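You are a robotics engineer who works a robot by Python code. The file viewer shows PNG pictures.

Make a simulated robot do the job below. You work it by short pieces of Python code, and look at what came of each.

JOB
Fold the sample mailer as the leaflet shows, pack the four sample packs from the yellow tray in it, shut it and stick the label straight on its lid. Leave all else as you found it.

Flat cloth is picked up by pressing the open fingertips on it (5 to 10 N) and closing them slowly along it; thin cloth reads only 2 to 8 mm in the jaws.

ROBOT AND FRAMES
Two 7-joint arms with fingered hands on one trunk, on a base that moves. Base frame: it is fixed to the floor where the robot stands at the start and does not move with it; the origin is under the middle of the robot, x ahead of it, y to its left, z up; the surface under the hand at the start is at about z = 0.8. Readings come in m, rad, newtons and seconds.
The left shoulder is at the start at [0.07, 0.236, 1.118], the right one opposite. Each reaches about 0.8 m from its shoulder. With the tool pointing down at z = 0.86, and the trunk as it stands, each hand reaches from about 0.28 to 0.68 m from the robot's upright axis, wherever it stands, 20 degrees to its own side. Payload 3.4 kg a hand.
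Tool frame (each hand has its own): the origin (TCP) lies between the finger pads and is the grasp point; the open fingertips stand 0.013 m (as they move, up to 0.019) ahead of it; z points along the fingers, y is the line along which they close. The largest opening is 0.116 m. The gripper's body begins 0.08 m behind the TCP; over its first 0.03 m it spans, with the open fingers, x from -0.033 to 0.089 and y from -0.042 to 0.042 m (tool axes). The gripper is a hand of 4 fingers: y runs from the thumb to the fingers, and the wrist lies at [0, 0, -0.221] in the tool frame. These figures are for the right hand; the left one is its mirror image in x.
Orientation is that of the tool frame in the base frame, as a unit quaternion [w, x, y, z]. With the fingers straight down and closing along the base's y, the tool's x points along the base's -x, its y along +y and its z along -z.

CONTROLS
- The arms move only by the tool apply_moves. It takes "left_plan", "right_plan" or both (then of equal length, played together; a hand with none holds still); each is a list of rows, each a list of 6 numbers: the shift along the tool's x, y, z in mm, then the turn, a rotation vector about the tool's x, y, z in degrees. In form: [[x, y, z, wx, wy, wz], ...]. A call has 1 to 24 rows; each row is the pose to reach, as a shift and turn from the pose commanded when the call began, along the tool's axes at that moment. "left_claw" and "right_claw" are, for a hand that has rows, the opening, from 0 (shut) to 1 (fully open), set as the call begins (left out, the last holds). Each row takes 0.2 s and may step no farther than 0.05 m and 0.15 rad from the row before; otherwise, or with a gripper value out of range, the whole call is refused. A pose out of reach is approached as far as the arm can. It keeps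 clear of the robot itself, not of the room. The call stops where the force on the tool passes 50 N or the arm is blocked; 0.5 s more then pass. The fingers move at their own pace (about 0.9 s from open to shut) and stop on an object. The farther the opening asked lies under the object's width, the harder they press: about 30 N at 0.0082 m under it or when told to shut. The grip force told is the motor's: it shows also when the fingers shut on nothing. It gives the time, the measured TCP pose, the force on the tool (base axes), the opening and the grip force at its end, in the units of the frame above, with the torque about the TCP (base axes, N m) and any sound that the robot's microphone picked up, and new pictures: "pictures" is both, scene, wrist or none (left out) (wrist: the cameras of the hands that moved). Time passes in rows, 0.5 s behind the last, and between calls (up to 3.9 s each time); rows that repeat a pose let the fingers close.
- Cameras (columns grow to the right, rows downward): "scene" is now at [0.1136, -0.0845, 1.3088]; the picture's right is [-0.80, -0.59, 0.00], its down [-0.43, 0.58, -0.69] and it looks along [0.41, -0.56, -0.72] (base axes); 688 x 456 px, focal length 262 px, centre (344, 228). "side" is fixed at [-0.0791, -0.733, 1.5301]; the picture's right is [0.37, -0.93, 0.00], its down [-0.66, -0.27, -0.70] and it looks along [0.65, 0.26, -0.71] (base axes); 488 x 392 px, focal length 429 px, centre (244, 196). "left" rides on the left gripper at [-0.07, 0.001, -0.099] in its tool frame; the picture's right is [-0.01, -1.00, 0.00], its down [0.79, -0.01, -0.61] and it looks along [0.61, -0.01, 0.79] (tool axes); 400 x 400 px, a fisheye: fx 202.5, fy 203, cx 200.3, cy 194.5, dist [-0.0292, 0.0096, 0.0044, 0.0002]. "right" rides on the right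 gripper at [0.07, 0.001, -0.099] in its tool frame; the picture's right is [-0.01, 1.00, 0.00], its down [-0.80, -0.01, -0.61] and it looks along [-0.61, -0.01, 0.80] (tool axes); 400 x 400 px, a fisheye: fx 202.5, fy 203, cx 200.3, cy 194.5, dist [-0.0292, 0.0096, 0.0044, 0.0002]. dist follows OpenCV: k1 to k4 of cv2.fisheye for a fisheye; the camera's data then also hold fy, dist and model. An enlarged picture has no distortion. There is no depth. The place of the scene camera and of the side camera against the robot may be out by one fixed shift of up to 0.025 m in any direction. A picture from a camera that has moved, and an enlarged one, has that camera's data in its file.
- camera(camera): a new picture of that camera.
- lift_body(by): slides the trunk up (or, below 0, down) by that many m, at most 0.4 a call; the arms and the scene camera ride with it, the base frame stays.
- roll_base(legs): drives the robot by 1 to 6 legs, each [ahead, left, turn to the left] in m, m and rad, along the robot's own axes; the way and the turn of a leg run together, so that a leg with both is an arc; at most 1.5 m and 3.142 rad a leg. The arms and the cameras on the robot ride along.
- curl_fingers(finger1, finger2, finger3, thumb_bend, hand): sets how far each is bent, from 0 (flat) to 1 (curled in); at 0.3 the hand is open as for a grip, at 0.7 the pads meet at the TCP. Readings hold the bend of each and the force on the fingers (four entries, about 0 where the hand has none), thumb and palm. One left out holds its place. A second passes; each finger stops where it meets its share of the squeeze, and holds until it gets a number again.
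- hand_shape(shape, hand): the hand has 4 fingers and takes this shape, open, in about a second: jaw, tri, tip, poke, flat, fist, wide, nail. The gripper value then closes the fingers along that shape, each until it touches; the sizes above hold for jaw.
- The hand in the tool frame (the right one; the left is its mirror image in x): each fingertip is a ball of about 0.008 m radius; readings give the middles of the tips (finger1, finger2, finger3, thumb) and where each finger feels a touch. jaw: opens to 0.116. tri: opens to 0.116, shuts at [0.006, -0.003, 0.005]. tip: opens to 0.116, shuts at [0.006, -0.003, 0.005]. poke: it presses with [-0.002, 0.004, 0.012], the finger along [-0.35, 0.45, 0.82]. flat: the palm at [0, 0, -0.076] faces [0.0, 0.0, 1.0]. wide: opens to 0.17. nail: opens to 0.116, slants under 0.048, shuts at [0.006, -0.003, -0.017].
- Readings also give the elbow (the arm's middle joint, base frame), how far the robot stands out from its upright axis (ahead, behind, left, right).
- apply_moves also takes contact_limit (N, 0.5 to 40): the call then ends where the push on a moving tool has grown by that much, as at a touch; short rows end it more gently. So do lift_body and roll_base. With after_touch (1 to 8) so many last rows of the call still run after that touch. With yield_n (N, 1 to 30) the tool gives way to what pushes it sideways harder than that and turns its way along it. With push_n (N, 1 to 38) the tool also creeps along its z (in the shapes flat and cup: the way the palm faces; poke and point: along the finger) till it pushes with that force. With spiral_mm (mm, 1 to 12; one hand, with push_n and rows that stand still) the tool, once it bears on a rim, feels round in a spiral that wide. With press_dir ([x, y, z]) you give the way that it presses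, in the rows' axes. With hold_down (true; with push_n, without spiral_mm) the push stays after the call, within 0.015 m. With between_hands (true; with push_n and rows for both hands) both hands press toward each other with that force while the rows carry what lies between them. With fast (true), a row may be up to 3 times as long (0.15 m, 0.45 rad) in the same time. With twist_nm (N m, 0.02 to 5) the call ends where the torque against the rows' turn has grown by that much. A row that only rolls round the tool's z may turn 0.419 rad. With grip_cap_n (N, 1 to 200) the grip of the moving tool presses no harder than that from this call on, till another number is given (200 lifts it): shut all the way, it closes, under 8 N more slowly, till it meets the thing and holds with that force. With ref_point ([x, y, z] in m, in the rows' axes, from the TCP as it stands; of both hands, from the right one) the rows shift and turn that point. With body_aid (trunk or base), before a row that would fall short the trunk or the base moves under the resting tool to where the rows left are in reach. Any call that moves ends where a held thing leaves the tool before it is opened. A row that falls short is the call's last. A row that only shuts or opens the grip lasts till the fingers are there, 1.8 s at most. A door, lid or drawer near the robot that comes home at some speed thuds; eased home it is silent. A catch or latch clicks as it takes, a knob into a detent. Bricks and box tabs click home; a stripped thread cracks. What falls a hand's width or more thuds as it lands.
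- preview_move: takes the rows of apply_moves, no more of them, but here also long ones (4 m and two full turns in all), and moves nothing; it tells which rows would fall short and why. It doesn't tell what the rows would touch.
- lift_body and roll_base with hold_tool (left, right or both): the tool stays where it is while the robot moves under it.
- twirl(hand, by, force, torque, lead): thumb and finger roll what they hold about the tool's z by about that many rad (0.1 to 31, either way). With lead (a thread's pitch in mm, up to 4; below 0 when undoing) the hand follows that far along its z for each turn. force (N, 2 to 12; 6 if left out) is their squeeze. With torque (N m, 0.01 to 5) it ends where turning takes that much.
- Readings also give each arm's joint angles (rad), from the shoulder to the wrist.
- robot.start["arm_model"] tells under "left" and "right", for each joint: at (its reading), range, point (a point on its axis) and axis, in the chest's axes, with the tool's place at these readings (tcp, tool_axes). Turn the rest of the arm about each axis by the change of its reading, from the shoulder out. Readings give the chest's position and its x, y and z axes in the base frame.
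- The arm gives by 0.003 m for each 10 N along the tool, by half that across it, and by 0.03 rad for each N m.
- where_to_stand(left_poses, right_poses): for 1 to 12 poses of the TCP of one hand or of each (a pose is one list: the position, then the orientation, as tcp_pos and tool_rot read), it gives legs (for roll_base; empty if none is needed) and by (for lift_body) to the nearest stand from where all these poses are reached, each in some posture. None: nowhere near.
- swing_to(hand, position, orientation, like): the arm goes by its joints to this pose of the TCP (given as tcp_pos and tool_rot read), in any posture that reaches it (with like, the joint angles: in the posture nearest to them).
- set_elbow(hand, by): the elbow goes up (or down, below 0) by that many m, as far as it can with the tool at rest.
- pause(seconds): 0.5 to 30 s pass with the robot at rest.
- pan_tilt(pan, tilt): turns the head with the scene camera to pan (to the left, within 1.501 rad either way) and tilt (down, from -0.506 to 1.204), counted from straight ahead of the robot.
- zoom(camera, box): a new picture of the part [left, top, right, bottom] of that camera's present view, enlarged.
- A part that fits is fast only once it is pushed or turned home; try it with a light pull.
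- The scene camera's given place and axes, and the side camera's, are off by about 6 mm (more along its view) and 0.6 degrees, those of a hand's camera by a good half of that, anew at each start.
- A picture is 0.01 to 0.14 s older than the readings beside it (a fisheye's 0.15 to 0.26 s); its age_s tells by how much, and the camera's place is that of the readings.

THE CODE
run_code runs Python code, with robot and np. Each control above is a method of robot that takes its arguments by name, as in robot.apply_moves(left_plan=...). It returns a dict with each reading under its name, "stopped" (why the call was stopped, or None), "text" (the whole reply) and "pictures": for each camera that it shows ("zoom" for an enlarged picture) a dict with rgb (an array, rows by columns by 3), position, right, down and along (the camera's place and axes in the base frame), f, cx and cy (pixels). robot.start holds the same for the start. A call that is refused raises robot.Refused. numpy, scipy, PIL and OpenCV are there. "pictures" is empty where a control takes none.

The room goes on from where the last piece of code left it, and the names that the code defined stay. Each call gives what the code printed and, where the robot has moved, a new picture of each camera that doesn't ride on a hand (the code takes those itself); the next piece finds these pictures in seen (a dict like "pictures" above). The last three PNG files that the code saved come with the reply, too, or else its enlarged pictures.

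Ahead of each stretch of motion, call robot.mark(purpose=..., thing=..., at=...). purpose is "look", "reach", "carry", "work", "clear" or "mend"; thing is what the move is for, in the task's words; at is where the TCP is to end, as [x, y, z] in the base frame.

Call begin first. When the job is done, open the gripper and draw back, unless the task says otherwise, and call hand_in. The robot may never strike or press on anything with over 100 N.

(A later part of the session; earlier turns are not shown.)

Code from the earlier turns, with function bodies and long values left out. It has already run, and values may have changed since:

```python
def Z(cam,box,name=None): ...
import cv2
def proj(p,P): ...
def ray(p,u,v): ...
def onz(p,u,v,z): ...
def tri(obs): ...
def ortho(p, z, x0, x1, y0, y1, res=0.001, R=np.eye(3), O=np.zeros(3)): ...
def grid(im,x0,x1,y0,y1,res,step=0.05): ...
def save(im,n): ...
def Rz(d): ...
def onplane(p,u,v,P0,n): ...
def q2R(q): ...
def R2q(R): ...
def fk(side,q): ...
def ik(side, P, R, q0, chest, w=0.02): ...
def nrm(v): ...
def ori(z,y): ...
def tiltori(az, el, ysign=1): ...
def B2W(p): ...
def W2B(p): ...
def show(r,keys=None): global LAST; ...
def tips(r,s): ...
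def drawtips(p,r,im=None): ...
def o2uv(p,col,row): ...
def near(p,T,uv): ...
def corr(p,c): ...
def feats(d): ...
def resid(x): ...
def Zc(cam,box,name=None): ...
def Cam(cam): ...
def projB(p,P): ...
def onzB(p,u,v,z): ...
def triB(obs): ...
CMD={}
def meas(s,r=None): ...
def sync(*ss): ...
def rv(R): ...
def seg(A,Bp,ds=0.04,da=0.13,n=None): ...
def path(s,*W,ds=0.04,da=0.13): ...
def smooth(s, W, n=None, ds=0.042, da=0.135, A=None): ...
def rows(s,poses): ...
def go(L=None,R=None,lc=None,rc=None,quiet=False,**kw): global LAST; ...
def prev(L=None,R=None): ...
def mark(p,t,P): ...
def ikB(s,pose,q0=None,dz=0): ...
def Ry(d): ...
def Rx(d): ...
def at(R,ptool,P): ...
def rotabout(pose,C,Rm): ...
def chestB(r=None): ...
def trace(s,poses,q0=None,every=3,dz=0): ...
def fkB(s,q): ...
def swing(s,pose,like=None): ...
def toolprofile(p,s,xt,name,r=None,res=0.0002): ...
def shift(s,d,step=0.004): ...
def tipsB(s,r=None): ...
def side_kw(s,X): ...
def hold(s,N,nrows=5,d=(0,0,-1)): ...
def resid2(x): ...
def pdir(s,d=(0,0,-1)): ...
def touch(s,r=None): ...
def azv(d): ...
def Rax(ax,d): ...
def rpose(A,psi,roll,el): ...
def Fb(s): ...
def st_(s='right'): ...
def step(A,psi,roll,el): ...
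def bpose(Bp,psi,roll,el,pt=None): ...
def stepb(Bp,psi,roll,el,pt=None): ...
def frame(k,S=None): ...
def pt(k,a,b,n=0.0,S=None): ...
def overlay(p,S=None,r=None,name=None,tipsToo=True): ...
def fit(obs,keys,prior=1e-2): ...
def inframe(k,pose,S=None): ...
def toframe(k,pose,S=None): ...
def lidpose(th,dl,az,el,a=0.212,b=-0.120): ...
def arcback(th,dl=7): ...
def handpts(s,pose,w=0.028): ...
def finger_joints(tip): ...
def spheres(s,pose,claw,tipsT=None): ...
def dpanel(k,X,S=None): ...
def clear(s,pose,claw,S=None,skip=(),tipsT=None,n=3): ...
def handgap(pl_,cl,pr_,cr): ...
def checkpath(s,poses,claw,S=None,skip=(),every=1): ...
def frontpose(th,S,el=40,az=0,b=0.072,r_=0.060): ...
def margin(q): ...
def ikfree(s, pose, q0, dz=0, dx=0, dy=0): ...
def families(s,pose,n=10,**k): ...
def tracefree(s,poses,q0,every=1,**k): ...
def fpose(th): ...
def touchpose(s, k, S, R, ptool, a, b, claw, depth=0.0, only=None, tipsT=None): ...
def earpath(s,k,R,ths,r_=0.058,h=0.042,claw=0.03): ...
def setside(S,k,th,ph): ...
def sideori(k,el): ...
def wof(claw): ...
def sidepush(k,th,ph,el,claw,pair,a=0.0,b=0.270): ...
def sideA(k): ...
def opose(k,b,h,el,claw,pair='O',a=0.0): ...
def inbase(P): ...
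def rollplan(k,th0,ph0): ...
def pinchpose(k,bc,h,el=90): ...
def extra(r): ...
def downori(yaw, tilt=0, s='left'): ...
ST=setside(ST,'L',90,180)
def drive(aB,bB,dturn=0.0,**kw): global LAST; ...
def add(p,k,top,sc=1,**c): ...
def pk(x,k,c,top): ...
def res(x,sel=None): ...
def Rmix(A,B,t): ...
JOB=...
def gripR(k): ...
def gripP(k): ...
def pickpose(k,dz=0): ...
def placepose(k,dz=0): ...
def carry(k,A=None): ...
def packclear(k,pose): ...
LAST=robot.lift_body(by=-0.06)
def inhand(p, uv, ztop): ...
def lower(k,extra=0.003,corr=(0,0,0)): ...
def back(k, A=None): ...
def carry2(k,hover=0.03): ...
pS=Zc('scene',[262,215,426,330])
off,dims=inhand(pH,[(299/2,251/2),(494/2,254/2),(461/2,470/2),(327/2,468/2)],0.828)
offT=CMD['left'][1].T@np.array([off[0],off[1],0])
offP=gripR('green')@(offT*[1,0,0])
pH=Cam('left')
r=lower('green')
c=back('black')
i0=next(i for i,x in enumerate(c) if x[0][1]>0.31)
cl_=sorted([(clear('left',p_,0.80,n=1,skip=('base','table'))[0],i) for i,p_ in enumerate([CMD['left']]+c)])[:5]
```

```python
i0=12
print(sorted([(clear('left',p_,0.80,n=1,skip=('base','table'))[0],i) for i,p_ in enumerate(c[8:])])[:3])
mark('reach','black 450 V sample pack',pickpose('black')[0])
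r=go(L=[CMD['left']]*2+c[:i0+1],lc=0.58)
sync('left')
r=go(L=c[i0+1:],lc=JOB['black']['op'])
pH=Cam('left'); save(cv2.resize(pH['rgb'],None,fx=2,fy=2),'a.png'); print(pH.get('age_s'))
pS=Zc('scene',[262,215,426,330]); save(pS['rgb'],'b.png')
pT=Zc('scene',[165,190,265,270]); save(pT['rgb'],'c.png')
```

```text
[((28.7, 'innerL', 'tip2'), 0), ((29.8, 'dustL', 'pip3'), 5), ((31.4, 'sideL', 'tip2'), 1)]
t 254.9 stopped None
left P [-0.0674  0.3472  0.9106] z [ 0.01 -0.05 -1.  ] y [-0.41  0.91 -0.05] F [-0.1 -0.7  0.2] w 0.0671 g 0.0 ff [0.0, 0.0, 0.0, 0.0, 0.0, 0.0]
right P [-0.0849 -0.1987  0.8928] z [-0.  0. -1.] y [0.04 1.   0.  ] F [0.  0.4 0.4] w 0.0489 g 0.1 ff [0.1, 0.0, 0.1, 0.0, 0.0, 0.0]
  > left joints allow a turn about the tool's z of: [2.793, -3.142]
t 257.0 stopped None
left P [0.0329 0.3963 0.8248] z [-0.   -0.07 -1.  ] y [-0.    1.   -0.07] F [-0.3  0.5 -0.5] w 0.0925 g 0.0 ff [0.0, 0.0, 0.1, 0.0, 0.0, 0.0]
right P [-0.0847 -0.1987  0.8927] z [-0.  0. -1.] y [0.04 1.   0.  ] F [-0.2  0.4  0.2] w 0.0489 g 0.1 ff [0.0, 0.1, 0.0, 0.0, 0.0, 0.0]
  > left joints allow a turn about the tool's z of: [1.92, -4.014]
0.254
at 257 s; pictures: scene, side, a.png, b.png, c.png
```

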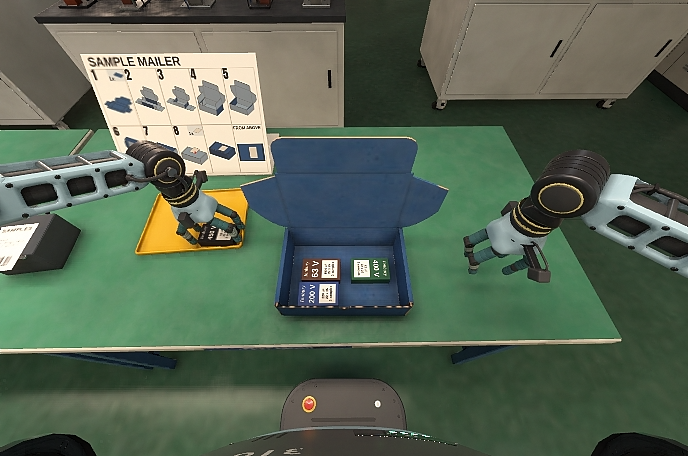

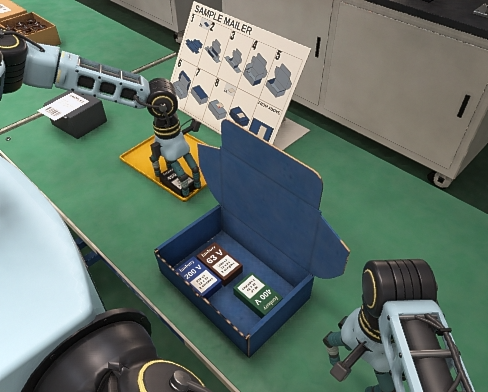

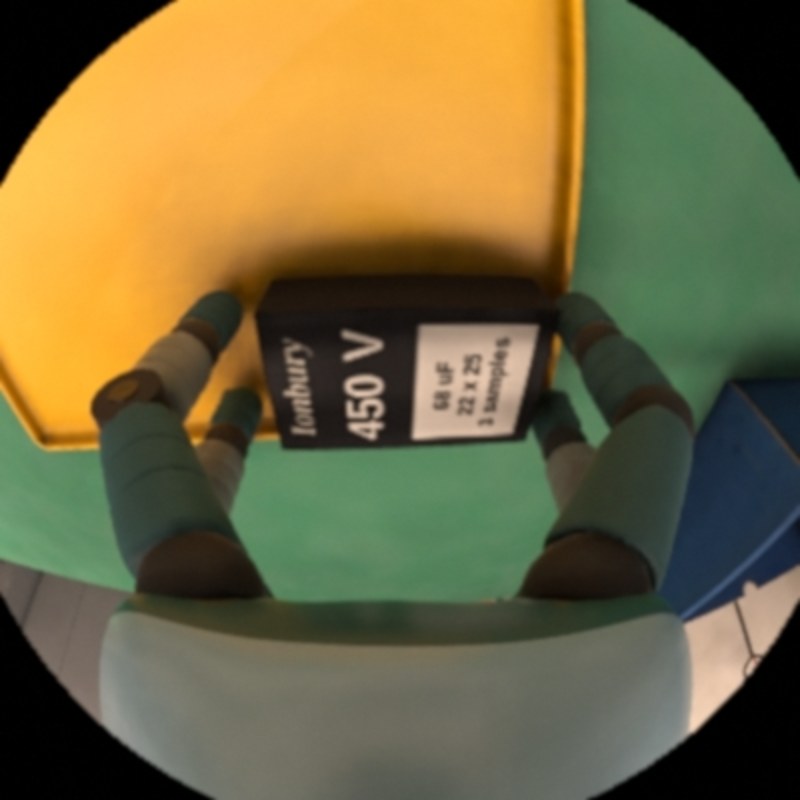

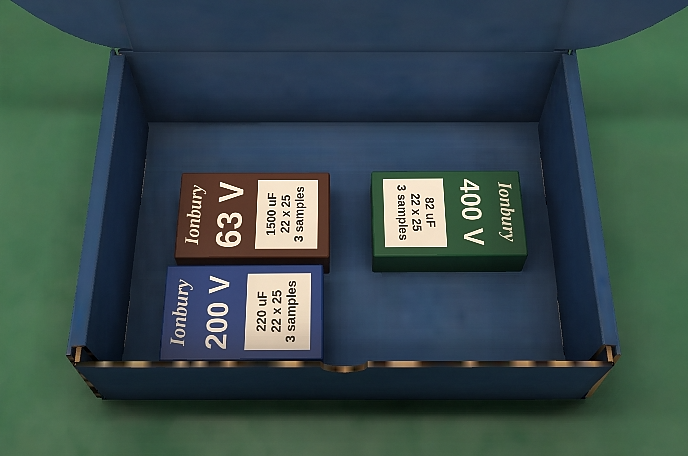

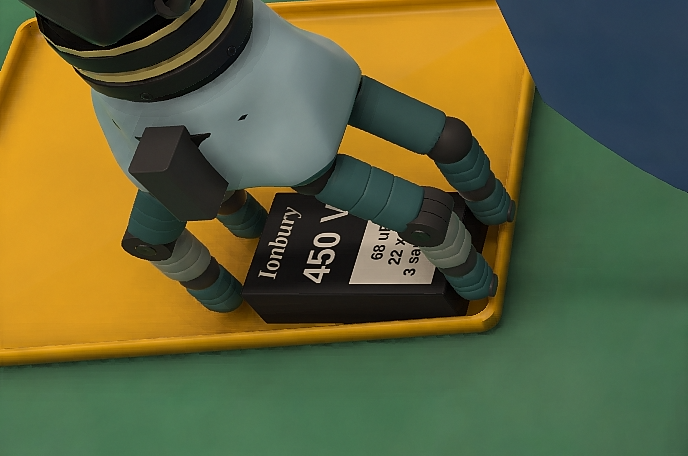

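```python
G_=np.array([onzB(pS,u,v,0.8253) for u,v in ((372,172),(520,171),(527,255),(372,256))]); print('green',np.round(G_,4).tolist())
B_=np.array([onzB(pS,u,v,0.8253) for u,v in ((168,266),(323,265),(322,358))]); print('blue',np.round(B_,4).tolist())
print('box',onzB(pS,148,122,0.802),onzB(pS,539,122,0.802),onzB(pS,566,360,0.802))
sync('left'); P,R=CMD['left']
r=go(L=[(P+[0,-0.001,-0.001],R)]*2,lc=0.5,grip_cap_n=14)
print(r['left_fingertips'],r['left_touch'])
JOB['black']['to']=(-0.0445,-0.052)
c=carry2('black',0.032); print([np.round(x[0],3).tolist() for x in c[-4:]])
mark('carry','black 450 V sample pack into the mailer',placepose('black')[0])
if 0.073<r['left_gripper_width']<0.09 and r['left_grasp_force']>6:
    r=go(L=c)
pH=Cam('left'); save(cv2.resize(pH['rgb'],None,fx=2,fy=2),'a.png')
pS=Zc('scene',[262,215,426,330]); save(pS['rgb'],'b.png')
pD=Zc('side',[170,230,320,365]); save(pD['rgb'],'c.png')
```

```text
green [[-0.0404, 0.0721, 0.8253], [-0.041, -0.0136, 0.8253], [-0.0927, -0.0118, 0.8253], [-0.092, 0.0737, 0.8253]]
blue [[-0.096, 0.1856, 0.8253], [-0.0968, 0.1007, 0.8253], [-0.148, 0.1014, 0.8253]]
box [0.00833046 0.2094585  0.802     ] [ 0.0045997  -0.03378249  0.802     ] [-0.14388189 -0.0306378   0.802     ]
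t 258.0 stopped None
left P [0.0335 0.3962 0.8231] z [-0.   -0.07 -1.  ] y [-0.    1.   -0.07] F [0.5 1.  2.4] w 0.0786 g 13.6 ff [12.3, 11.5, 11.0, 0.0, 12.4, 0.0]
right P [-0.0848 -0.1988  0.8927] z [-0.  0. -1.] y [0.04 1.   0.  ] F [0.5 0.3 0.3] w 0.0489 g 0.0 ff [0.1, 0.1, 0.1, 0.1, 0.0, 0.0]
  > left joints allow a turn about the tool's z of: [1.92, -4.014]
[[-0.0188, 0.0479, 0.0044], [0.0189, 0.0479, 0.0049], [0.0191, -0.0476, 0.005], [-0.0188, -0.0461, 0.0048]] [[-0.0188, 0.0433, 0.0056], [0.0188, 0.0425, 0.0042], [0.0194, -0.0404, 0.0053], [-0.019, -0.0409, 0.0036]]
[[-0.123, 0.095, 0.917], [-0.123, 0.056, 0.91], [-0.123, 0.039, 0.894], [-0.123, 0.038, 0.853]]
t 262.7 stopped None
left P [-0.1207  0.038   0.8511] z [ 0.   -0.07 -1.  ] y [ 0.02  1.   -0.07] F [-0.1 -0.3 -0.7] w 0.0786 g 14.1 ff [12.4, 11.7, 11.3, 0.0, 12.7, 0.0]
right P [-0.0849 -0.199   0.8927] z [-0.  0. -1.] y [0.04 1.   0.  ] F [ 0.3 -0.6 -0.1] w 0.0489 g 0.0 ff [0.0, 0.0, 0.0, 0.0, 0.1, 0.1]
  > left joints allow a turn about the tool's z of: [2.967, -2.967]
at 263 s; pictures: scene, side, a.png, b.png, c.png
```

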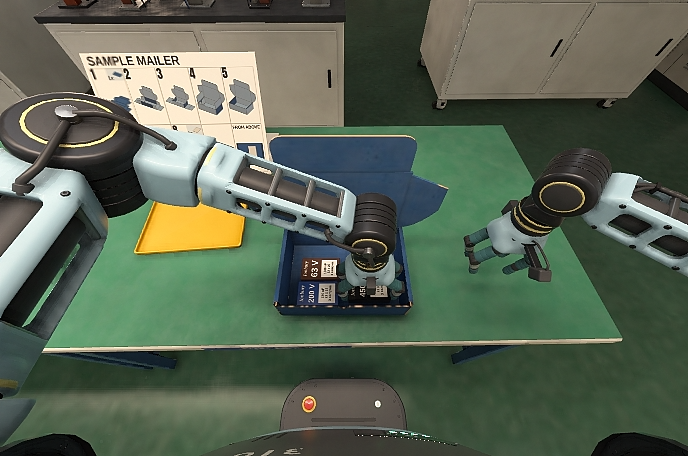

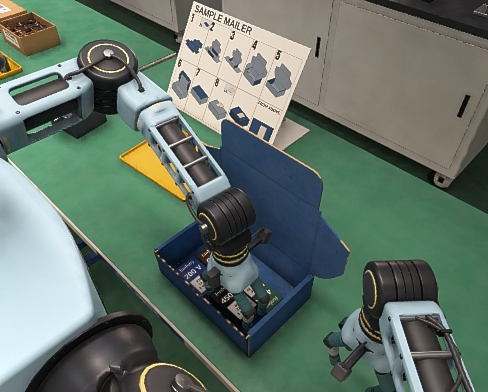

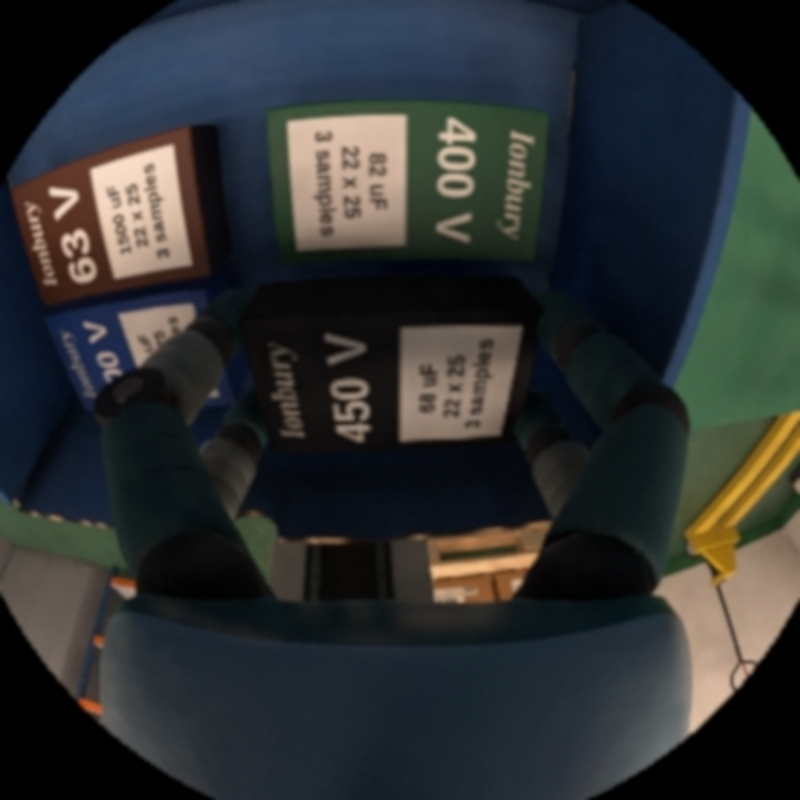

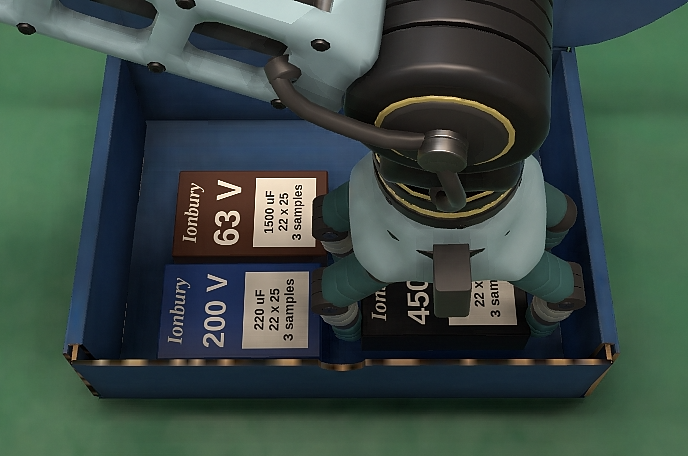

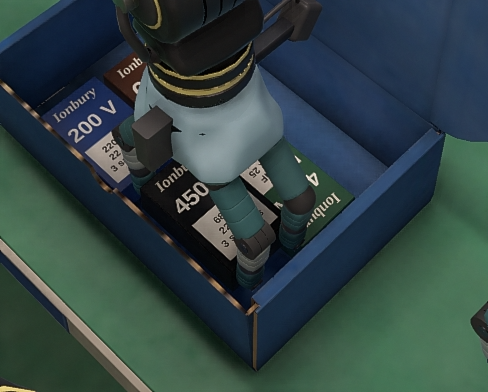

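```python
sync('left')
P1,R1=placepose('black'); P1=np.array([-0.1228,0.0385,P1[2]])
rows_=seg(CMD['left'],(P1+[0,0,0.016],R1),0.005,0.05)+seg((P1+[0,0,0.016],R1),(P1-[0,0,0.003],R1),0.004,0.05)
r=go(L=rows_,contact_limit=3.0)
pS=Zc('scene',[262,215,426,330]); save(pS['rgb'],'b.png')
print(r['right_joint angles'],r['left_joint angles'],chestB()[0])
```

```text
t 265.1 stopped stopped in row 8 (left hand): the force on the tool changed by as much as was asked; the commanded pose now lies on the row's line, as far along as the tool got
left P [-0.1244  0.0369  0.8234] z [-0.   -0.07 -1.  ] y [ 0.01  1.   -0.07] F [-0.8 -0.3 -0.5] w 0.0786 g 14.3 ff [12.4, 11.7, 11.3, 0.0, 12.6, 0.0]
right P [-0.0849 -0.199   0.8926] z [-0.  0. -1.] y [0.04 1.   0.  ] F [-0.1 -0.2  0.3] w 0.0489 g 0.0 ff [0.0, 0.1, 0.1, 0.1, 0.0, 0.0]
  > left joints allow a turn about the tool's z of: [3.142, -2.967]
  > stopped in row 8 (left hand): the force on the tool changed by as much as was asked; the commanded pose now lies on the row's line, as far along as the tool got
[0.789, 1.29, -0.962, 2.178, 1.325, -1.557, -0.719] [1.552, 0.124, -1.986, 1.803, -1.703, 1.1, 0.145] [-0.45745421  0.09218601  1.1838    ]
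at 265 s; pictures: scene, side, b.png
```

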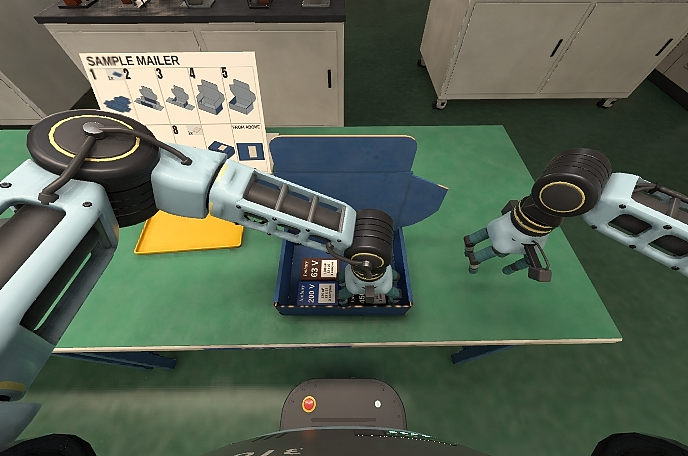

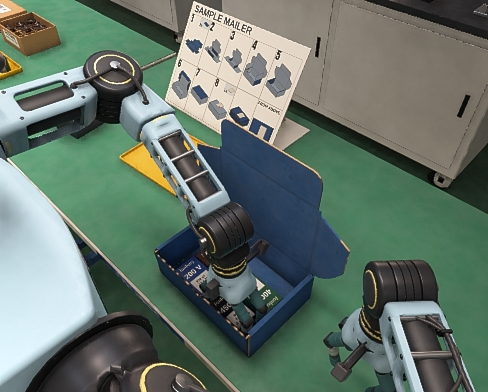

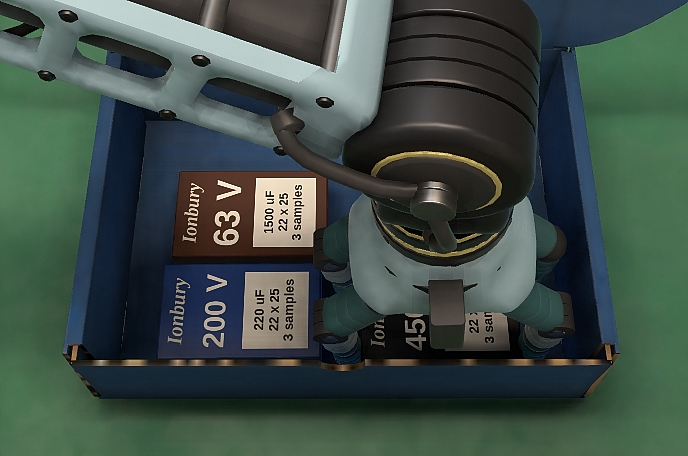

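```python
ST.update(a=-0.0772,b=0.0886,back=90.5,lid=0.0,tuck=0.0)
def S_(**k): S=dict(ST); S.update(k); return S
def wallhold(k,a=-0.035,tilt=20,yaw=180,h=0.056,out=0.0):
    g=1 if k=='L' else -1; s='left' if k=='L' else 'right'
    return at(Rz(ST['yaw'])@downori(yaw,tilt,s),[0,0,0.005],pt('base',a,g*0.126,h))
def tuckgrip(S,ys=1,back=0.0,tl=20):
    Rk,t=frame('tuck',S); z=Rk@[-np.sin(np.radians(tl)),np.cos(np.radians(tl)),0]
    R=ori(z,ys*Rk[:,2]); return at(R,[0,0,0.005+back],pt('tuck',0.370,-0.088,0,S))
def dustpush(k,psi,ys,w=0.047,el=0,claw=0.345,az=0,S=None,a=0.254):
    # front pair on the outer face of the dust flap, hand pointing inward
    g=1 if k=='L' else -1; s='left' if k=='L' else 'right'; S=dict(S or ST); S['dust'+k]=psi
    Rl,_=frame('lid',S); z=Rl@(Rz(0)@[-np.sin(np.radians(el)),-g*np.cos(np.radians(el)),0]); R=ori(z,ys*Rl[:,2])
    only=[n+str(i) for n in('tip','dip','mid') for i in ((0,1) if ys>0 else (2,3))]
    return touchpose(s,'dust'+k,S,R,[0,ys*wof(claw),0.005],a,g*(0.118+w),claw,only=only)
HL=wallhold('L'); print('HL',np.round(HL[0],3),clear('left',HL,0.3,n=4)); print(clear('left',HL,0.02,S_(lid=10,tuck=92),skip=('innerL','sideL','spineL','earFL','earBL'),n=3))
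tracefree('left',[HL],LAST['left_joint angles'])
qR=np.array(LAST['right_joint angles'])
for ys in (1,-1):
    print('ys',ys)
    Tp=[tuckgrip(S_(lid=l,tuck=t),ys) for l,t in ((0,0),(3,25),(6,55),(8,92))]
    print(' camera dir',np.round(Tp[0][1][:,0],2),[clear('right',p_,0.0,S_(lid=l,tuck=t),skip=('tuck',),n=1) for p_,(l,t) in zip(Tp,((0,0),(3,25),(6,55),(8,92)))])
    for q0,el in families('right',Tp[0],n=8)[:2]:
        print('  fam'); tracefree('right',Tp,q0)
    Dp=[dustpush('R',p_,ys) for p_ in (0,45,90)]; Dp.append((Dp[-1][0]+[0,0.042,0],Dp[-1][1]))
    print(' dust camera dir',np.round(Dp[0][1][:,0],2))
    for q0,el in families('right',Dp[0],n=8)[:2]:
        print('  fam'); tracefree('right',Dp,q0)
```

```text
HL [-0.112  0.215  0.862] [(11.9, 'sideL', 'tip0'), (13.4, 'innerL', 'tip2'), (14.2, 'front', 'pip2'), (15.9, 'earFL', 'tip2')]
[(14.4, 'front', 'pip2'), (17.5, 'tuck', 'cam'), (40.0, 'base', 'tip2')]
    0 [ 1.5   0.82 -1.98  2.43 -2.32  1.37  0.19] 0.001 0.08 [-0.18  0.51  1.16]
ys 1
 camera dir [ 0.   -0.34 -0.94] [[(14.0, 'lid', 'tip3')], [(14.0, 'lid', 'tip0')], [(14.0, 'lid', 'tip3')], [(12.4, 'lid', 'tip0')]]
  fam
    0 [ 0.96  1.04 -0.89  1.82 -0.8   1.06  0.46] 0.0 0.69 [-0.26 -0.37  1.11]
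    1 [ 0.72  1.22 -0.75  2.1  -0.83  0.78  0.03] 0.0 0.42 [-0.31 -0.39  1.11]
    2 [ 0.17  1.3  -0.39  2.28 -0.72  0.51 -0.76] 0.0 0.23 [-0.36 -0.4   1.11]
    3 [-0.22  0.91 -0.14  2.22 -0.78  0.65 -1.65] 0.0 0.3 [-0.41 -0.36  1.01]
  fam
    0 [ 1.41  1.13 -1.44  1.82 -0.51  0.93  0.27] 0.0 0.69 [-0.26 -0.38  1.17]
    1 [ 1.29  1.32 -1.38  2.1  -0.56  0.67 -0.18] 0.0 0.42 [-0.3  -0.4   1.16]
    2 [ 1.    1.45 -1.29  2.28 -0.26  0.42 -1.14] 0.0 0.23 [-0.34 -0.41  1.16]
    3 [ 0.24  1.34 -0.75  2.22  0.13  0.5  -2.4 ] 0.0 0.3 [-0.36 -0.4   1.11]
 dust camera dir [ 0.01 -0.   -1.  ]
  fam
    0 [ 0.86  0.86 -1.11  1.13 -0.3   1.37 -0.3 ] 0.0 0.64 [-0.24 -0.34  1.07]
    1 [ 0.73  1.03 -1.07  1.42 -0.26  1.24 -0.33] 0.0 0.77 [-0.28 -0.37  1.07]
    2 [ 0.67  1.05 -1.06  1.57 -0.27  1.12 -0.34] 0.0 0.89 [-0.29 -0.37  1.07]
    3 [ 0.68  0.98 -1.07  1.62 -0.32  1.01 -0.31] 0.0 0.89 [-0.28 -0.36  1.06]
  fam
    0 [ 0.66  0.75 -0.7   1.12  2.54 -1.44  2.99] 0.001 0.01 [-0.25 -0.32  1.03]
    1 [ 0.47  0.9  -0.65  1.42  2.61 -1.31  2.98] 0.001 0.02 [-0.29 -0.35  1.03]
    2 [ 0.42  0.94 -0.69  1.57  2.63 -1.18  2.97] 0.001 0.03 [-0.3  -0.35  1.03]
    3 [ 0.49  0.9  -0.8   1.62  2.63 -1.06  2.97] 0.001 0.04 [-0.29 -0.35  1.03]
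ys -1
 camera dir [-0.    0.34  0.94] [[(14.0, 'lid', 'tip1')], [(14.0, 'lid', 'tip2')], [(14.0, 'lid', 'tip1')], [(12.4, 'lid', 'tip2')]]
  fam
    0 [ 0.8   0.95 -0.66  1.82  2.2  -1.15  0.55] 0.0 0.66 [-0.26 -0.36  1.08]
    1 [ 0.51  1.09 -0.47  2.1   2.14 -0.89  0.14] 0.0 0.42 [-0.31 -0.38  1.08]
    2 [ 0.01  1.07 -0.16  2.28  2.1  -0.67 -0.52] 0.0 0.23 [-0.37 -0.38  1.05]
    3 [-0.25  0.68 -0.03  2.22  2.09 -0.82 -1.46] 0.0 0.3 [-0.42 -0.31  0.97]
  fam
    0 [ 0.58  0.64 -0.27  1.82 -1.26  1.42 -2.45] 0.0 0.55 [-0.25 -0.3   1.01]
    1 [ 0.3   0.48 -0.01  2.1  -1.49  1.44 -2.8 ] 0.001 0.2 [-0.3  -0.27  0.96]
    2 [ 0.02  1.26 -0.19  2.47 -1.57  0.43 -2.99] 0.493 0.01 [-0.37 -0.4   1.1 ]
    3 [ 1.31  1.4  -1.89  2.22 -2.59 -0.57 -2.76] 0.001 0.24 [-0.33 -0.41  1.16]
 dust camera dir [-0.01  0.    1.  ]
  fam
    0 [ 0.56  0.63 -0.42  1.13  2.31 -1.52 -0.05] 0.0 0.48 [-0.25 -0.3   1.  ]
    1 [ 0.31  0.68 -0.28  1.42  2.29 -1.45  0.01] 0.0 0.55 [-0.3  -0.31  0.99]
    2 [ 0.22  0.67 -0.27  1.57  2.26 -1.36  0.04] 0.0 0.6 [-0.32 -0.31  0.98]
    3 [ 0.24  0.61 -0.33  1.62  2.2  -1.27  0.08] 0.0 0.66 [-0.31 -0.29  0.97]
  fam
    0 [ 1.38  0.86 -2.01  1.13  0.29  1.37  2.54] 0.0 0.47 [-0.2  -0.34  1.13]
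    1 [ 1.38  1.04 -2.    1.42  0.23  1.23  2.49] 0.0 0.51 [-0.24 -0.37  1.14]
    2 [ 1.37  1.07 -1.99  1.57  0.22  1.11  2.46] 0.0 0.54 [-0.25 -0.37  1.14]
    3 [ 1.37  1.   -1.98  1.62  0.26  1.    2.44] 0.0 0.57 [-0.23 -0.36  1.14]
at 265 s; pictures: none, as the robot has not moved
```

```python
skipL=('innerL','sideL','spineL','earFL','earBL')
for tl,a_ in ((20,-0.035),(14,-0.038),(10,-0.042)):
    HL=wallhold('L',a_,tl); q_,e_,el_=ikfree('left',HL,np.array(LAST['left_joint angles']))
    print(tl,a_,np.round(q_,2),clear('left',HL,0.02,S_(lid=5,tuck=92),skip=skipL,n=3),clear('left',HL,0.02,S_(lid=14,tuck=55),skip=skipL,n=2),clear('left',HL,0.5,n=2))
HL=wallhold('L',-0.038,14)
P1,R1=CMD['left']
pl=smooth('left',[(P1+[0,0,0.035],R1),(P1+[0,0.003,0.075],R1),(np.array([-0.125,0.10,0.912]),Rmix(R1,HL[1],0.4)),(np.array([-0.122,0.185,0.91]),Rmix(R1,HL[1],0.9)),(HL[0]+[-0.005,-0.002,0.034],HL[1]),(HL[0],HL[1])],ds=0.026)
print(len(pl),sorted([(clear('left',p_,0.77,n=1,skip=('base','table'))[0],i) for i,p_ in enumerate([CMD['left']]+pl)])[:6])
T0=tuckgrip(ST,-1); Tpre=tuckgrip(ST,-1,back=0.045); Tpre2=tuckgrip(ST,-1,back=0.08)
PR,RR=CMD['right']
pr=smooth('right',[(np.array([-0.06,-0.17,1.0]),Rmix(RR,T0[1],0.5)),(Tpre2[0]+[-0.005,0,-0.01],Rmix(RR,T0[1],0.93)),Tpre],ds=0.03)
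print(len(pr),np.round(T0[0],3),np.round(Tpre[0],3),sorted([(clear('right',p_,0.42,n=1)[0],i) for i,p_ in enumerate(pr)])[:4])
tracefree('right',pr,LAST['right_joint angles'],every=3); tracefree('left',pl,LAST['left_joint angles'],every=4)
prev(L=pl,R=pr)
```

```text
20 -0.035 [ 1.5   0.82 -1.98  2.43 -2.32  1.37  0.19] [(14.4, 'front', 'pip2'), (25.6, 'tuck', 'cam'), (40.0, 'base', 'tip2')] [(14.4, 'front', 'pip2'), (35.6, 'tuck', 'wrist')] [(14.4, 'front', 'pip2'), (23.5, 'sideL', 'tip0')]
14 -0.038 [ 1.54  0.81 -1.97  2.38 -2.15  1.32  0.11] [(15.3, 'front', 'pip2'), (27.5, 'tuck', 'cam'), (41.9, 'base', 'tip2')] [(15.3, 'front', 'pip2'), (18.2, 'tuck', 'wrist')] [(16.7, 'front', 'pip2'), (23.5, 'sideL', 'tip1')]
10 -0.042 [ 1.56  0.81 -1.97  2.35 -2.04  1.3   0.06] [(14.4, 'front', 'pip2'), (30.3, 'tuck', 'cam'), (43.2, 'base', 'tip2')] [(8.5, 'tuck', 'wrist'), (14.4, 'front', 'pip2')] [(15.1, 'front', 'mid2'), (23.5, 'sideL', 'tip0')]
12 [((5.3, 'innerR', 'pip2'), 0), ((7.3, 'innerR', 'mid2'), 1), ((9.1, 'innerR', 'tip2'), 2), ((12.9, 'innerL', 'tip1'), 8), ((15.0, 'sideL', 'tip1'), 9), ((16.5, 'innerR', 'tip2'), 3)]
15 [ 0.003 -0.005  1.088] [ 0.003 -0.048  1.104] [((27.6, 'tuck', 'tip0'), 14), ((36.9, 'dustR', 'tip1'), 9), ((38.4, 'dustR', 'tip1'), 8), ((40.0, 'tuck', 'tip0'), 13)]
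    0 [ 1.43  1.33 -1.61  2.11  1.55 -1.43 -0.68] 0.0 0.4 [-0.3  -0.4   1.17]
    3 [ 1.84  1.29 -1.97  1.93  1.96 -1.42 -0.62] 0.0 0.59 [-0.3 -0.4  1.2]
    6 [ 1.89  1.27 -1.97  1.76  2.27 -1.46 -0.5 ] 0.0 0.55 [-0.29 -0.4   1.21]
    9 [ 1.34  1.24 -1.26  1.66  2.37 -1.55 -0.15] 0.0 0.46 [-0.28 -0.39  1.17]
    12 [ 0.91  1.07 -0.65  1.66  2.32 -1.48  0.3 ] 0.0 0.53 [-0.27 -0.38  1.11]
    14 [ 0.76  1.   -0.55  1.78  2.26 -1.26  0.52] 0.0 0.6 [-0.27 -0.37  1.09]
    0 [ 1.44  0.18 -1.81  1.83 -1.78  1.28  0.11] 0.0 0.59 [-0.12  0.35  1.14]
    4 [ 1.56  0.35 -1.74  2.06 -1.73  1.39  0.17] 0.0 0.45 [-0.12  0.39  1.18]
    8 [ 1.61  0.7  -1.83  2.38 -1.93  1.41  0.16] 0.001 0.13 [-0.16  0.48  1.19]
    11 [ 1.52  0.82 -1.95  2.38 -2.16  1.33  0.1 ] 0.0 0.13 [-0.18  0.51  1.16]
every row is in reach
left fingertips at the last pose, as now bent (base frame): [[0.404, -0.362, 0.86], [0.37, -0.347, 0.851], [0.333, -0.435, 0.851], [0.367, -0.448, 0.86]]
right fingertips at the last pose, as now bent (base frame): [[0.41, -0.691, 1.119], [0.406, -0.703, 1.084], [0.344, -0.678, 1.084], [0.35, -0.667, 1.119]]
at 265 s; pictures: scene, side
```

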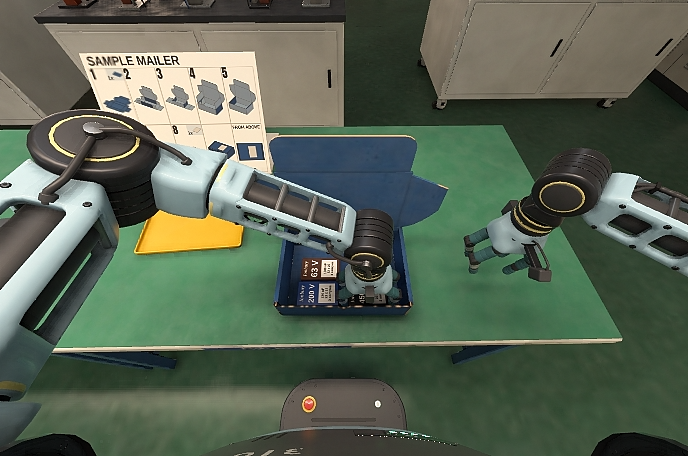

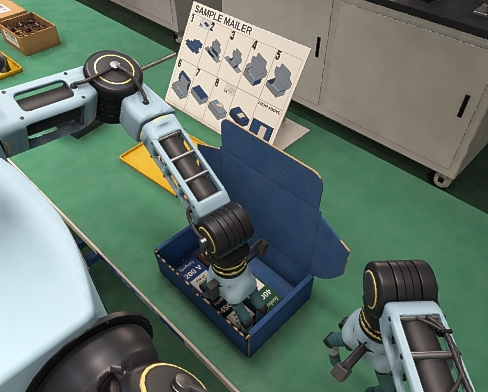

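```python
q1=Zc('scene',[340,125,470,240]); save(q1['rgb'],'a.png')
q3=Zc('side',[270,150,370,290]); save(cv2.resize(q3['rgb'],None,fx=2,fy=2,interpolation=cv2.INTER_CUBIC),'b.png')
im=overlay(q1); save(im,'c.png')
```

```text
at 265 s; pictures: a.png, b.png, c.png
```

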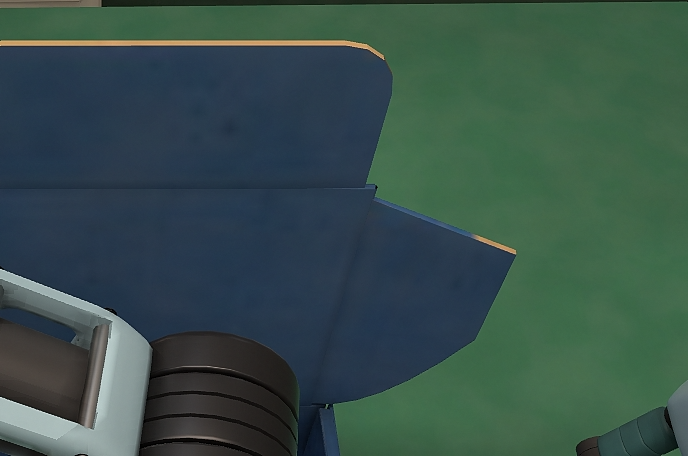

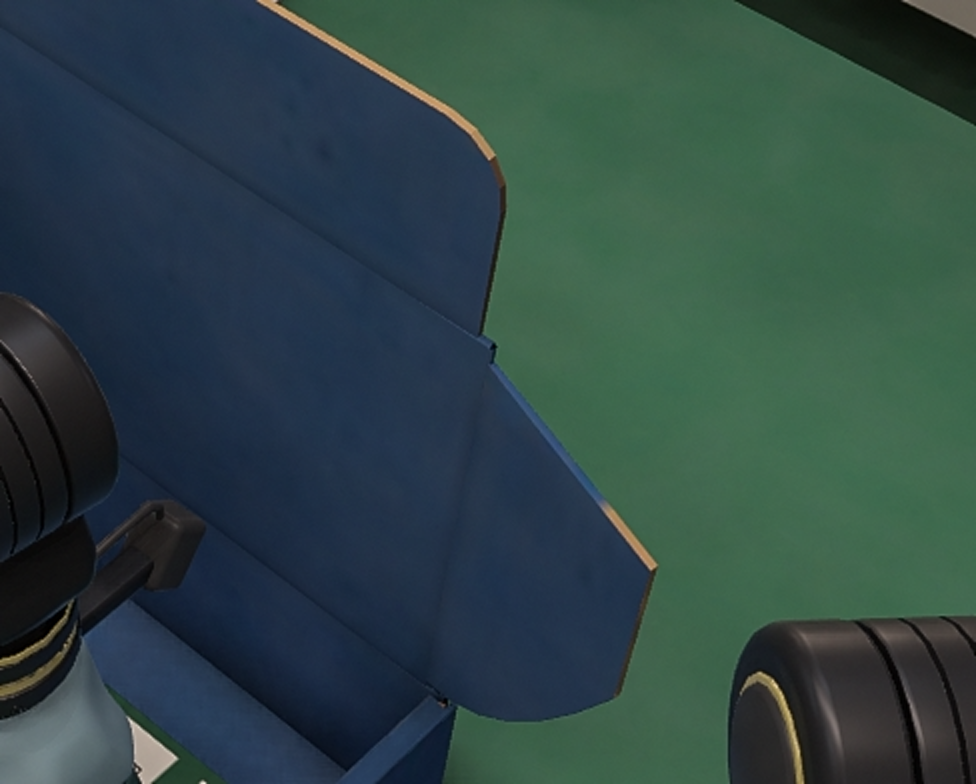

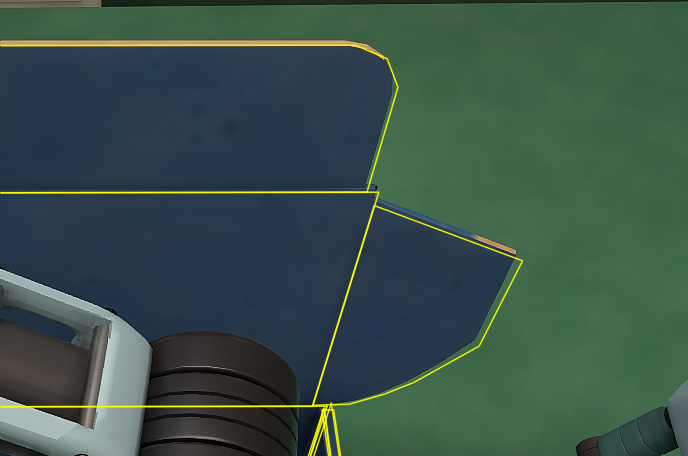

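```python
T={'lid corner':((375,187),(493,346)),'tuck root':((366,187),(481,338)),'tuck facet':((384,57),(494,159)),'tuck facet2':((367,47),(475,131)),'dust tip':((516,252),(655,568)),'dust low':((476,340),(618,696)),'hinge':((326,405),(441,697))}
for k_,(a_,b_) in T.items():
    X,r_=triB([(q1,*a_),(q3,b_[0]/2,b_[1]/2)]); print(k_,X,'rel',np.round(inbase(X),4) if False else np.round(Rz(-ST['yaw'])@(X-[ST['a'],ST['b'],0]),4),np.round(r_,1).tolist())
print([np.round(Rz(-ST['yaw'])@(x-[ST['a'],ST['b'],0]),4) for x in (pt('lid',0.33,-0.118),pt('tuck',0.398,-0.106),pt('dustR',0.3,-0.1875),pt('dustR',0.237,-0.1875),pt('lid',0.165,-0.118))])
```

```text
lid corner [ 0.0065 -0.0298  1.0456] rel [ 0.0853 -0.1172  1.0456] [[0.1, 0.1], [0.1, -0.1]]
tuck root [ 0.006  -0.0257  1.0461] rel [ 0.0848 -0.1131  1.0461] [[0.0, -0.1], [0.1, -0.0]]
tuck facet [ 0.0074 -0.0191  1.1108] rel [ 0.0861 -0.1065  1.1108] [[0.2, 0.9], [0.3, -0.6]]
tuck facet2 [ 0.0076 -0.0117  1.1156] rel [ 0.0862 -0.0991  1.1156] [[0.0, -0.1], [0.1, 0.0]]
dust tip [-0.0033 -0.0981  1.0142] rel [ 0.0765 -0.1856  1.0142] [[0.1, 0.4], [0.2, -0.4]]
dust low [-0.0045 -0.0984  0.9527] rel [ 0.0753 -0.186   0.9527] [[-0.1, -1.4], [-0.5, 0.9]]
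hinge [ 0.0028 -0.0374  0.884 ] rel [ 0.0818 -0.1249  0.884 ] [[0.1, 0.4], [0.3, -0.4]]
[array([ 0.0824, -0.118 ,  1.0465]), array([ 0.0818, -0.106 ,  1.1145]), array([ 0.0706, -0.1864,  1.0164]), array([ 0.0711, -0.1864,  0.9534]), array([ 0.0838, -0.118 ,  0.8815])]
at 265 s; pictures: none, as the robot has not moved
```

```python
ST.update(back=90,lid=-0.2,tuck=-0.5,dustR=8)
sync('right')
T0=tuckgrip(ST,-1); Tpre=tuckgrip(ST,-1,back=0.045); Tpre2=tuckgrip(ST,-1,back=0.08)
PR,RR=CMD['right']
pr=smooth('right',[(np.array([-0.06,-0.17,1.0]),Rmix(RR,T0[1],0.5)),(Tpre2[0]+[-0.005,0,-0.01],Rmix(RR,T0[1],0.93)),Tpre,T0],ds=0.03)
pl=[CMD['left']]*2+smooth('left',[(P1+[0,0,0.035],R1),(P1+[0,0.003,0.075],R1),(np.array([-0.125,0.10,0.912]),Rmix(R1,HL[1],0.4)),(np.array([-0.122,0.185,0.91]),Rmix(R1,HL[1],0.9)),(HL[0]+[-0.005,-0.002,0.034],HL[1]),(HL[0],HL[1])],n=len(pr)-2)
print(len(pr),len(pl))
mark('reach','tuck flap of the lid, left hand to hold the box',T0[0])
r=go(L=pl,R=pr,lc=0.77,rc=0.42)
print(HL[0],T0[0])
pS=Zc('scene',[230,100,480,330]); overlay(pS,name='a.png')
pD=Zc('side',[140,100,390,370]); overlay(pD,name='b.png')
pR=Cam('right'); save(cv2.resize(overlay(pR,tipsToo=False),None,fx=2,fy=2),'c.png')
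```

```text
16 16
t 268.8 stopped None
left P [-0.1139  0.2167  0.859 ] z [ 0.24 -0.01 -0.97] y [ 0.02  1.   -0.  ] F [-0.4  0.4 -0.6] w 0.0897 g 0.0 ff [0.0, 0.0, 0.0, 0.0, 0.0, 0.0]
right P [ 0.0062 -0.0029  1.0873] z [ 0.01  0.94 -0.34] y [ 1.   -0.01 -0.01] F [0.  0.  0.1] w 0.0489 g 0.1 ff [0.0, 0.0, 0.1, 0.1, 0.1, 0.0]
  > left joints allow a turn about the tool's z of: [3.491, -2.967]
  > right joints allow a turn about the tool's z of: [2.618, -3.665]
[-0.11464655  0.21513517  0.86185148] [ 0.00708291 -0.00528439  1.08820598]
at 269 s; pictures: scene, side, a.png, b.png, c.png
```

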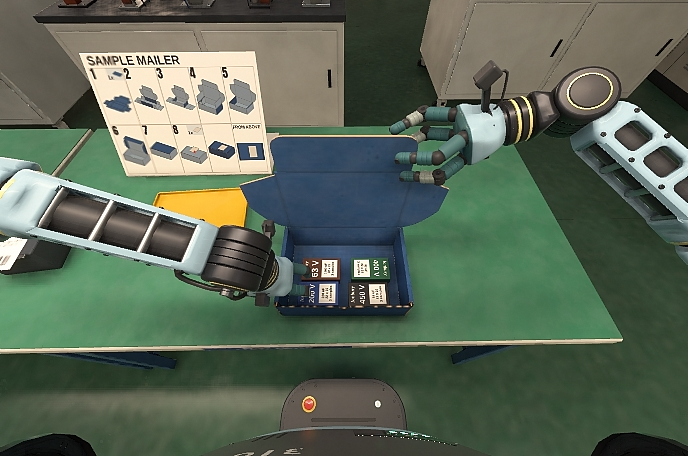

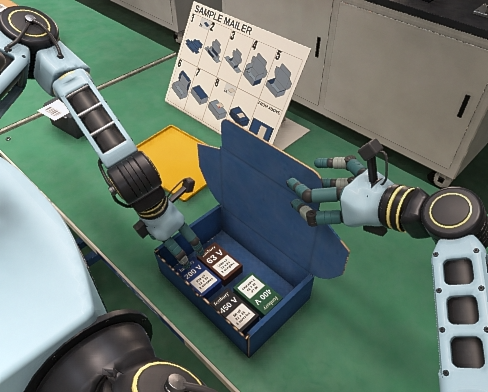

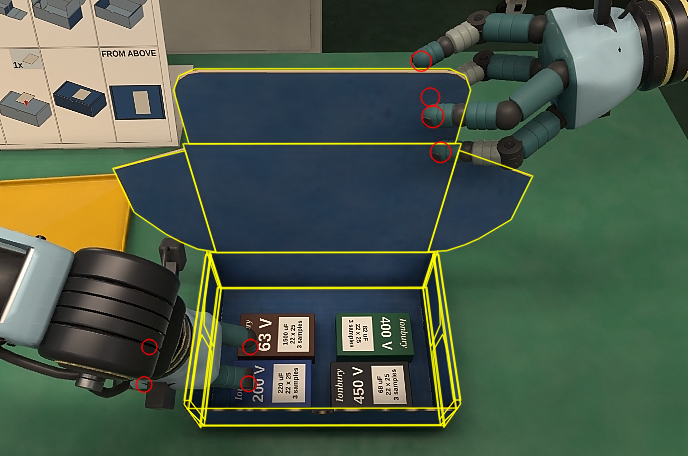

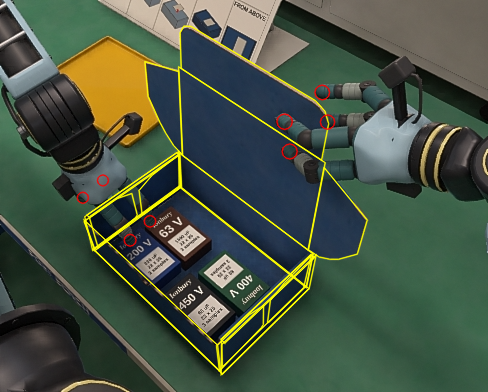

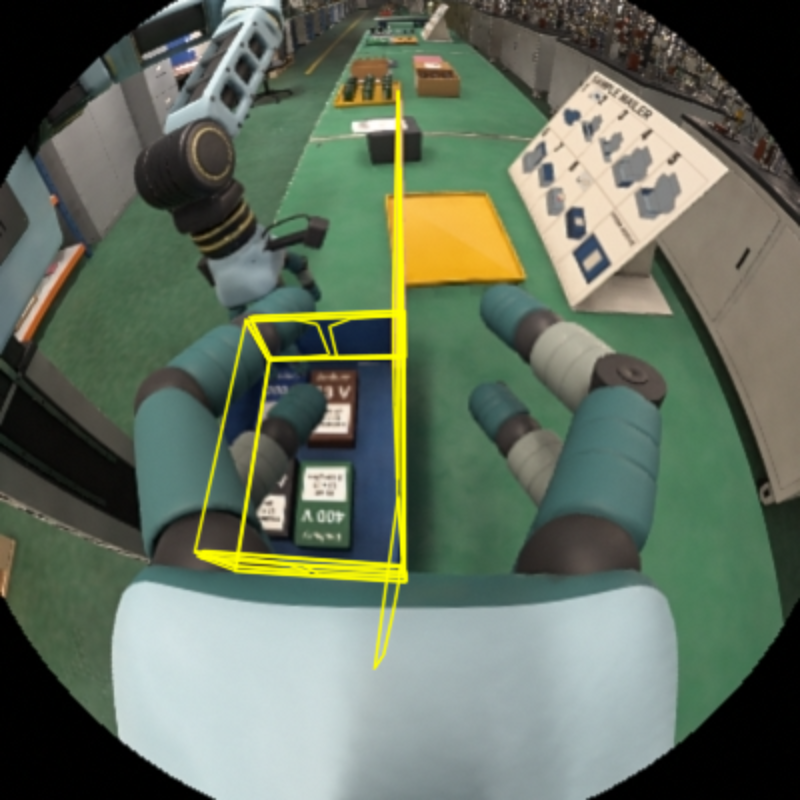

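```python
sync()
PL,RL=CMD['left']; PR,RR=CMD['right']
mark('work','fold the tuck flap inward',tuckgrip(S_(lid=5,tuck=92),-1)[0])
r=go(L=[(PL+[0,-0.0015,0],HL[1])]*4,R=[(PR+[0.001,0,0],RR)]*4,lc=0.0,rc=0.0,grip_cap_n=18)
print(r['left_touch'],r['right_touch'],r['right_fingertips'])
def ride(k,pose,S0,S1):
    R0,t0=frame(k,S0); R1,t1=frame(k,S1); D=R1@R0.T
    return (D@(pose[0]-t0)+t1,D@pose[1])
Tg=CMD['right']
Tpath=[ride('tuck',Tg,ST,S_(lid=-0.2+5.2*min(1,(t+0.5)/40),tuck=t)) for t in np.linspace(-0.5,92,15)[1:]]
prev(R=Tpath)
```

```text
t 271.1 stopped None
left P [-0.1148  0.2141  0.8591] z [ 0.24 -0.01 -0.97] y [ 0.02  1.   -0.  ] F [ 0.6 -0.2 -0.5] w 0.0313 g 0.1 ff [0.1, 0.0, 0.0, 0.0, 0.0, 0.1]
right P [ 0.0079 -0.0041  1.0877] z [ 0.    0.94 -0.34] y [ 1.   -0.01 -0.01] F [ 0.8  1.3 -0.8] w 0.0011 g 18.7 ff [12.1, 10.6, 8.6, 0.0, 13.8, 0.0]
  > left joints allow a turn about the tool's z of: [3.491, -2.967]
  > right joints allow a turn about the tool's z of: [2.618, -3.665]
Traceback (most recent call last):
  File "code146", line 6, in <module>
    print(r['left_touch'],r['right_touch'],r['right_fingertips'])
          ~^^^^^^^^^^^^^^
KeyError: 'left_touch'
at 271 s; pictures: scene, side
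```

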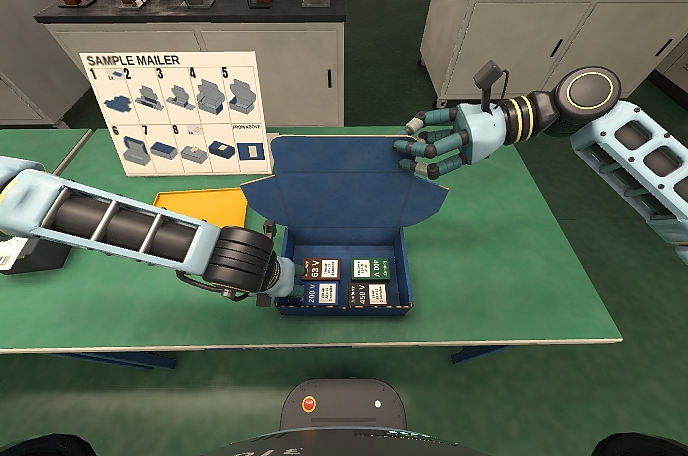

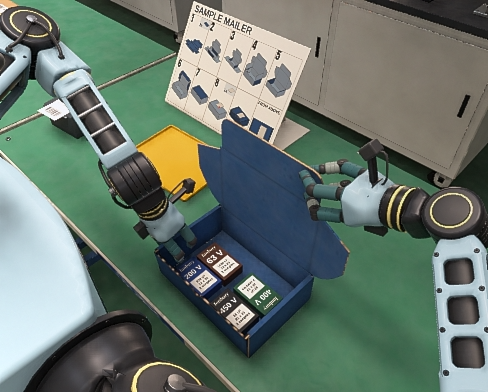

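```python
rr=robot.camera(camera='left'); print(rr['text'][:900])
def ride(k,pose,S0,S1):
    R0,t0=frame(k,S0); R1,t1=frame(k,S1); D=R1@R0.T
    return (D@(pose[0]-t0)+t1,D@pose[1])
Tg=CMD['right']
Tpath=[ride('tuck',Tg,ST,S_(lid=-0.2+5.2*min(1,(t+0.5)/40),tuck=t)) for t in np.linspace(-0.5,92,15)[1:]]
prev(R=Tpath)
save(rr['pictures']['left']['rgb'],'a.png')
```

```text
taken
every row is in reach
right fingertips at the last pose, as now bent (base frame): [[0.334, -0.611, 1.047], [0.361, -0.638, 1.05], [0.362, -0.639, 1.037], [0.335, -0.612, 1.034]]
at 272 s; pictures: scene, side, a.png
```

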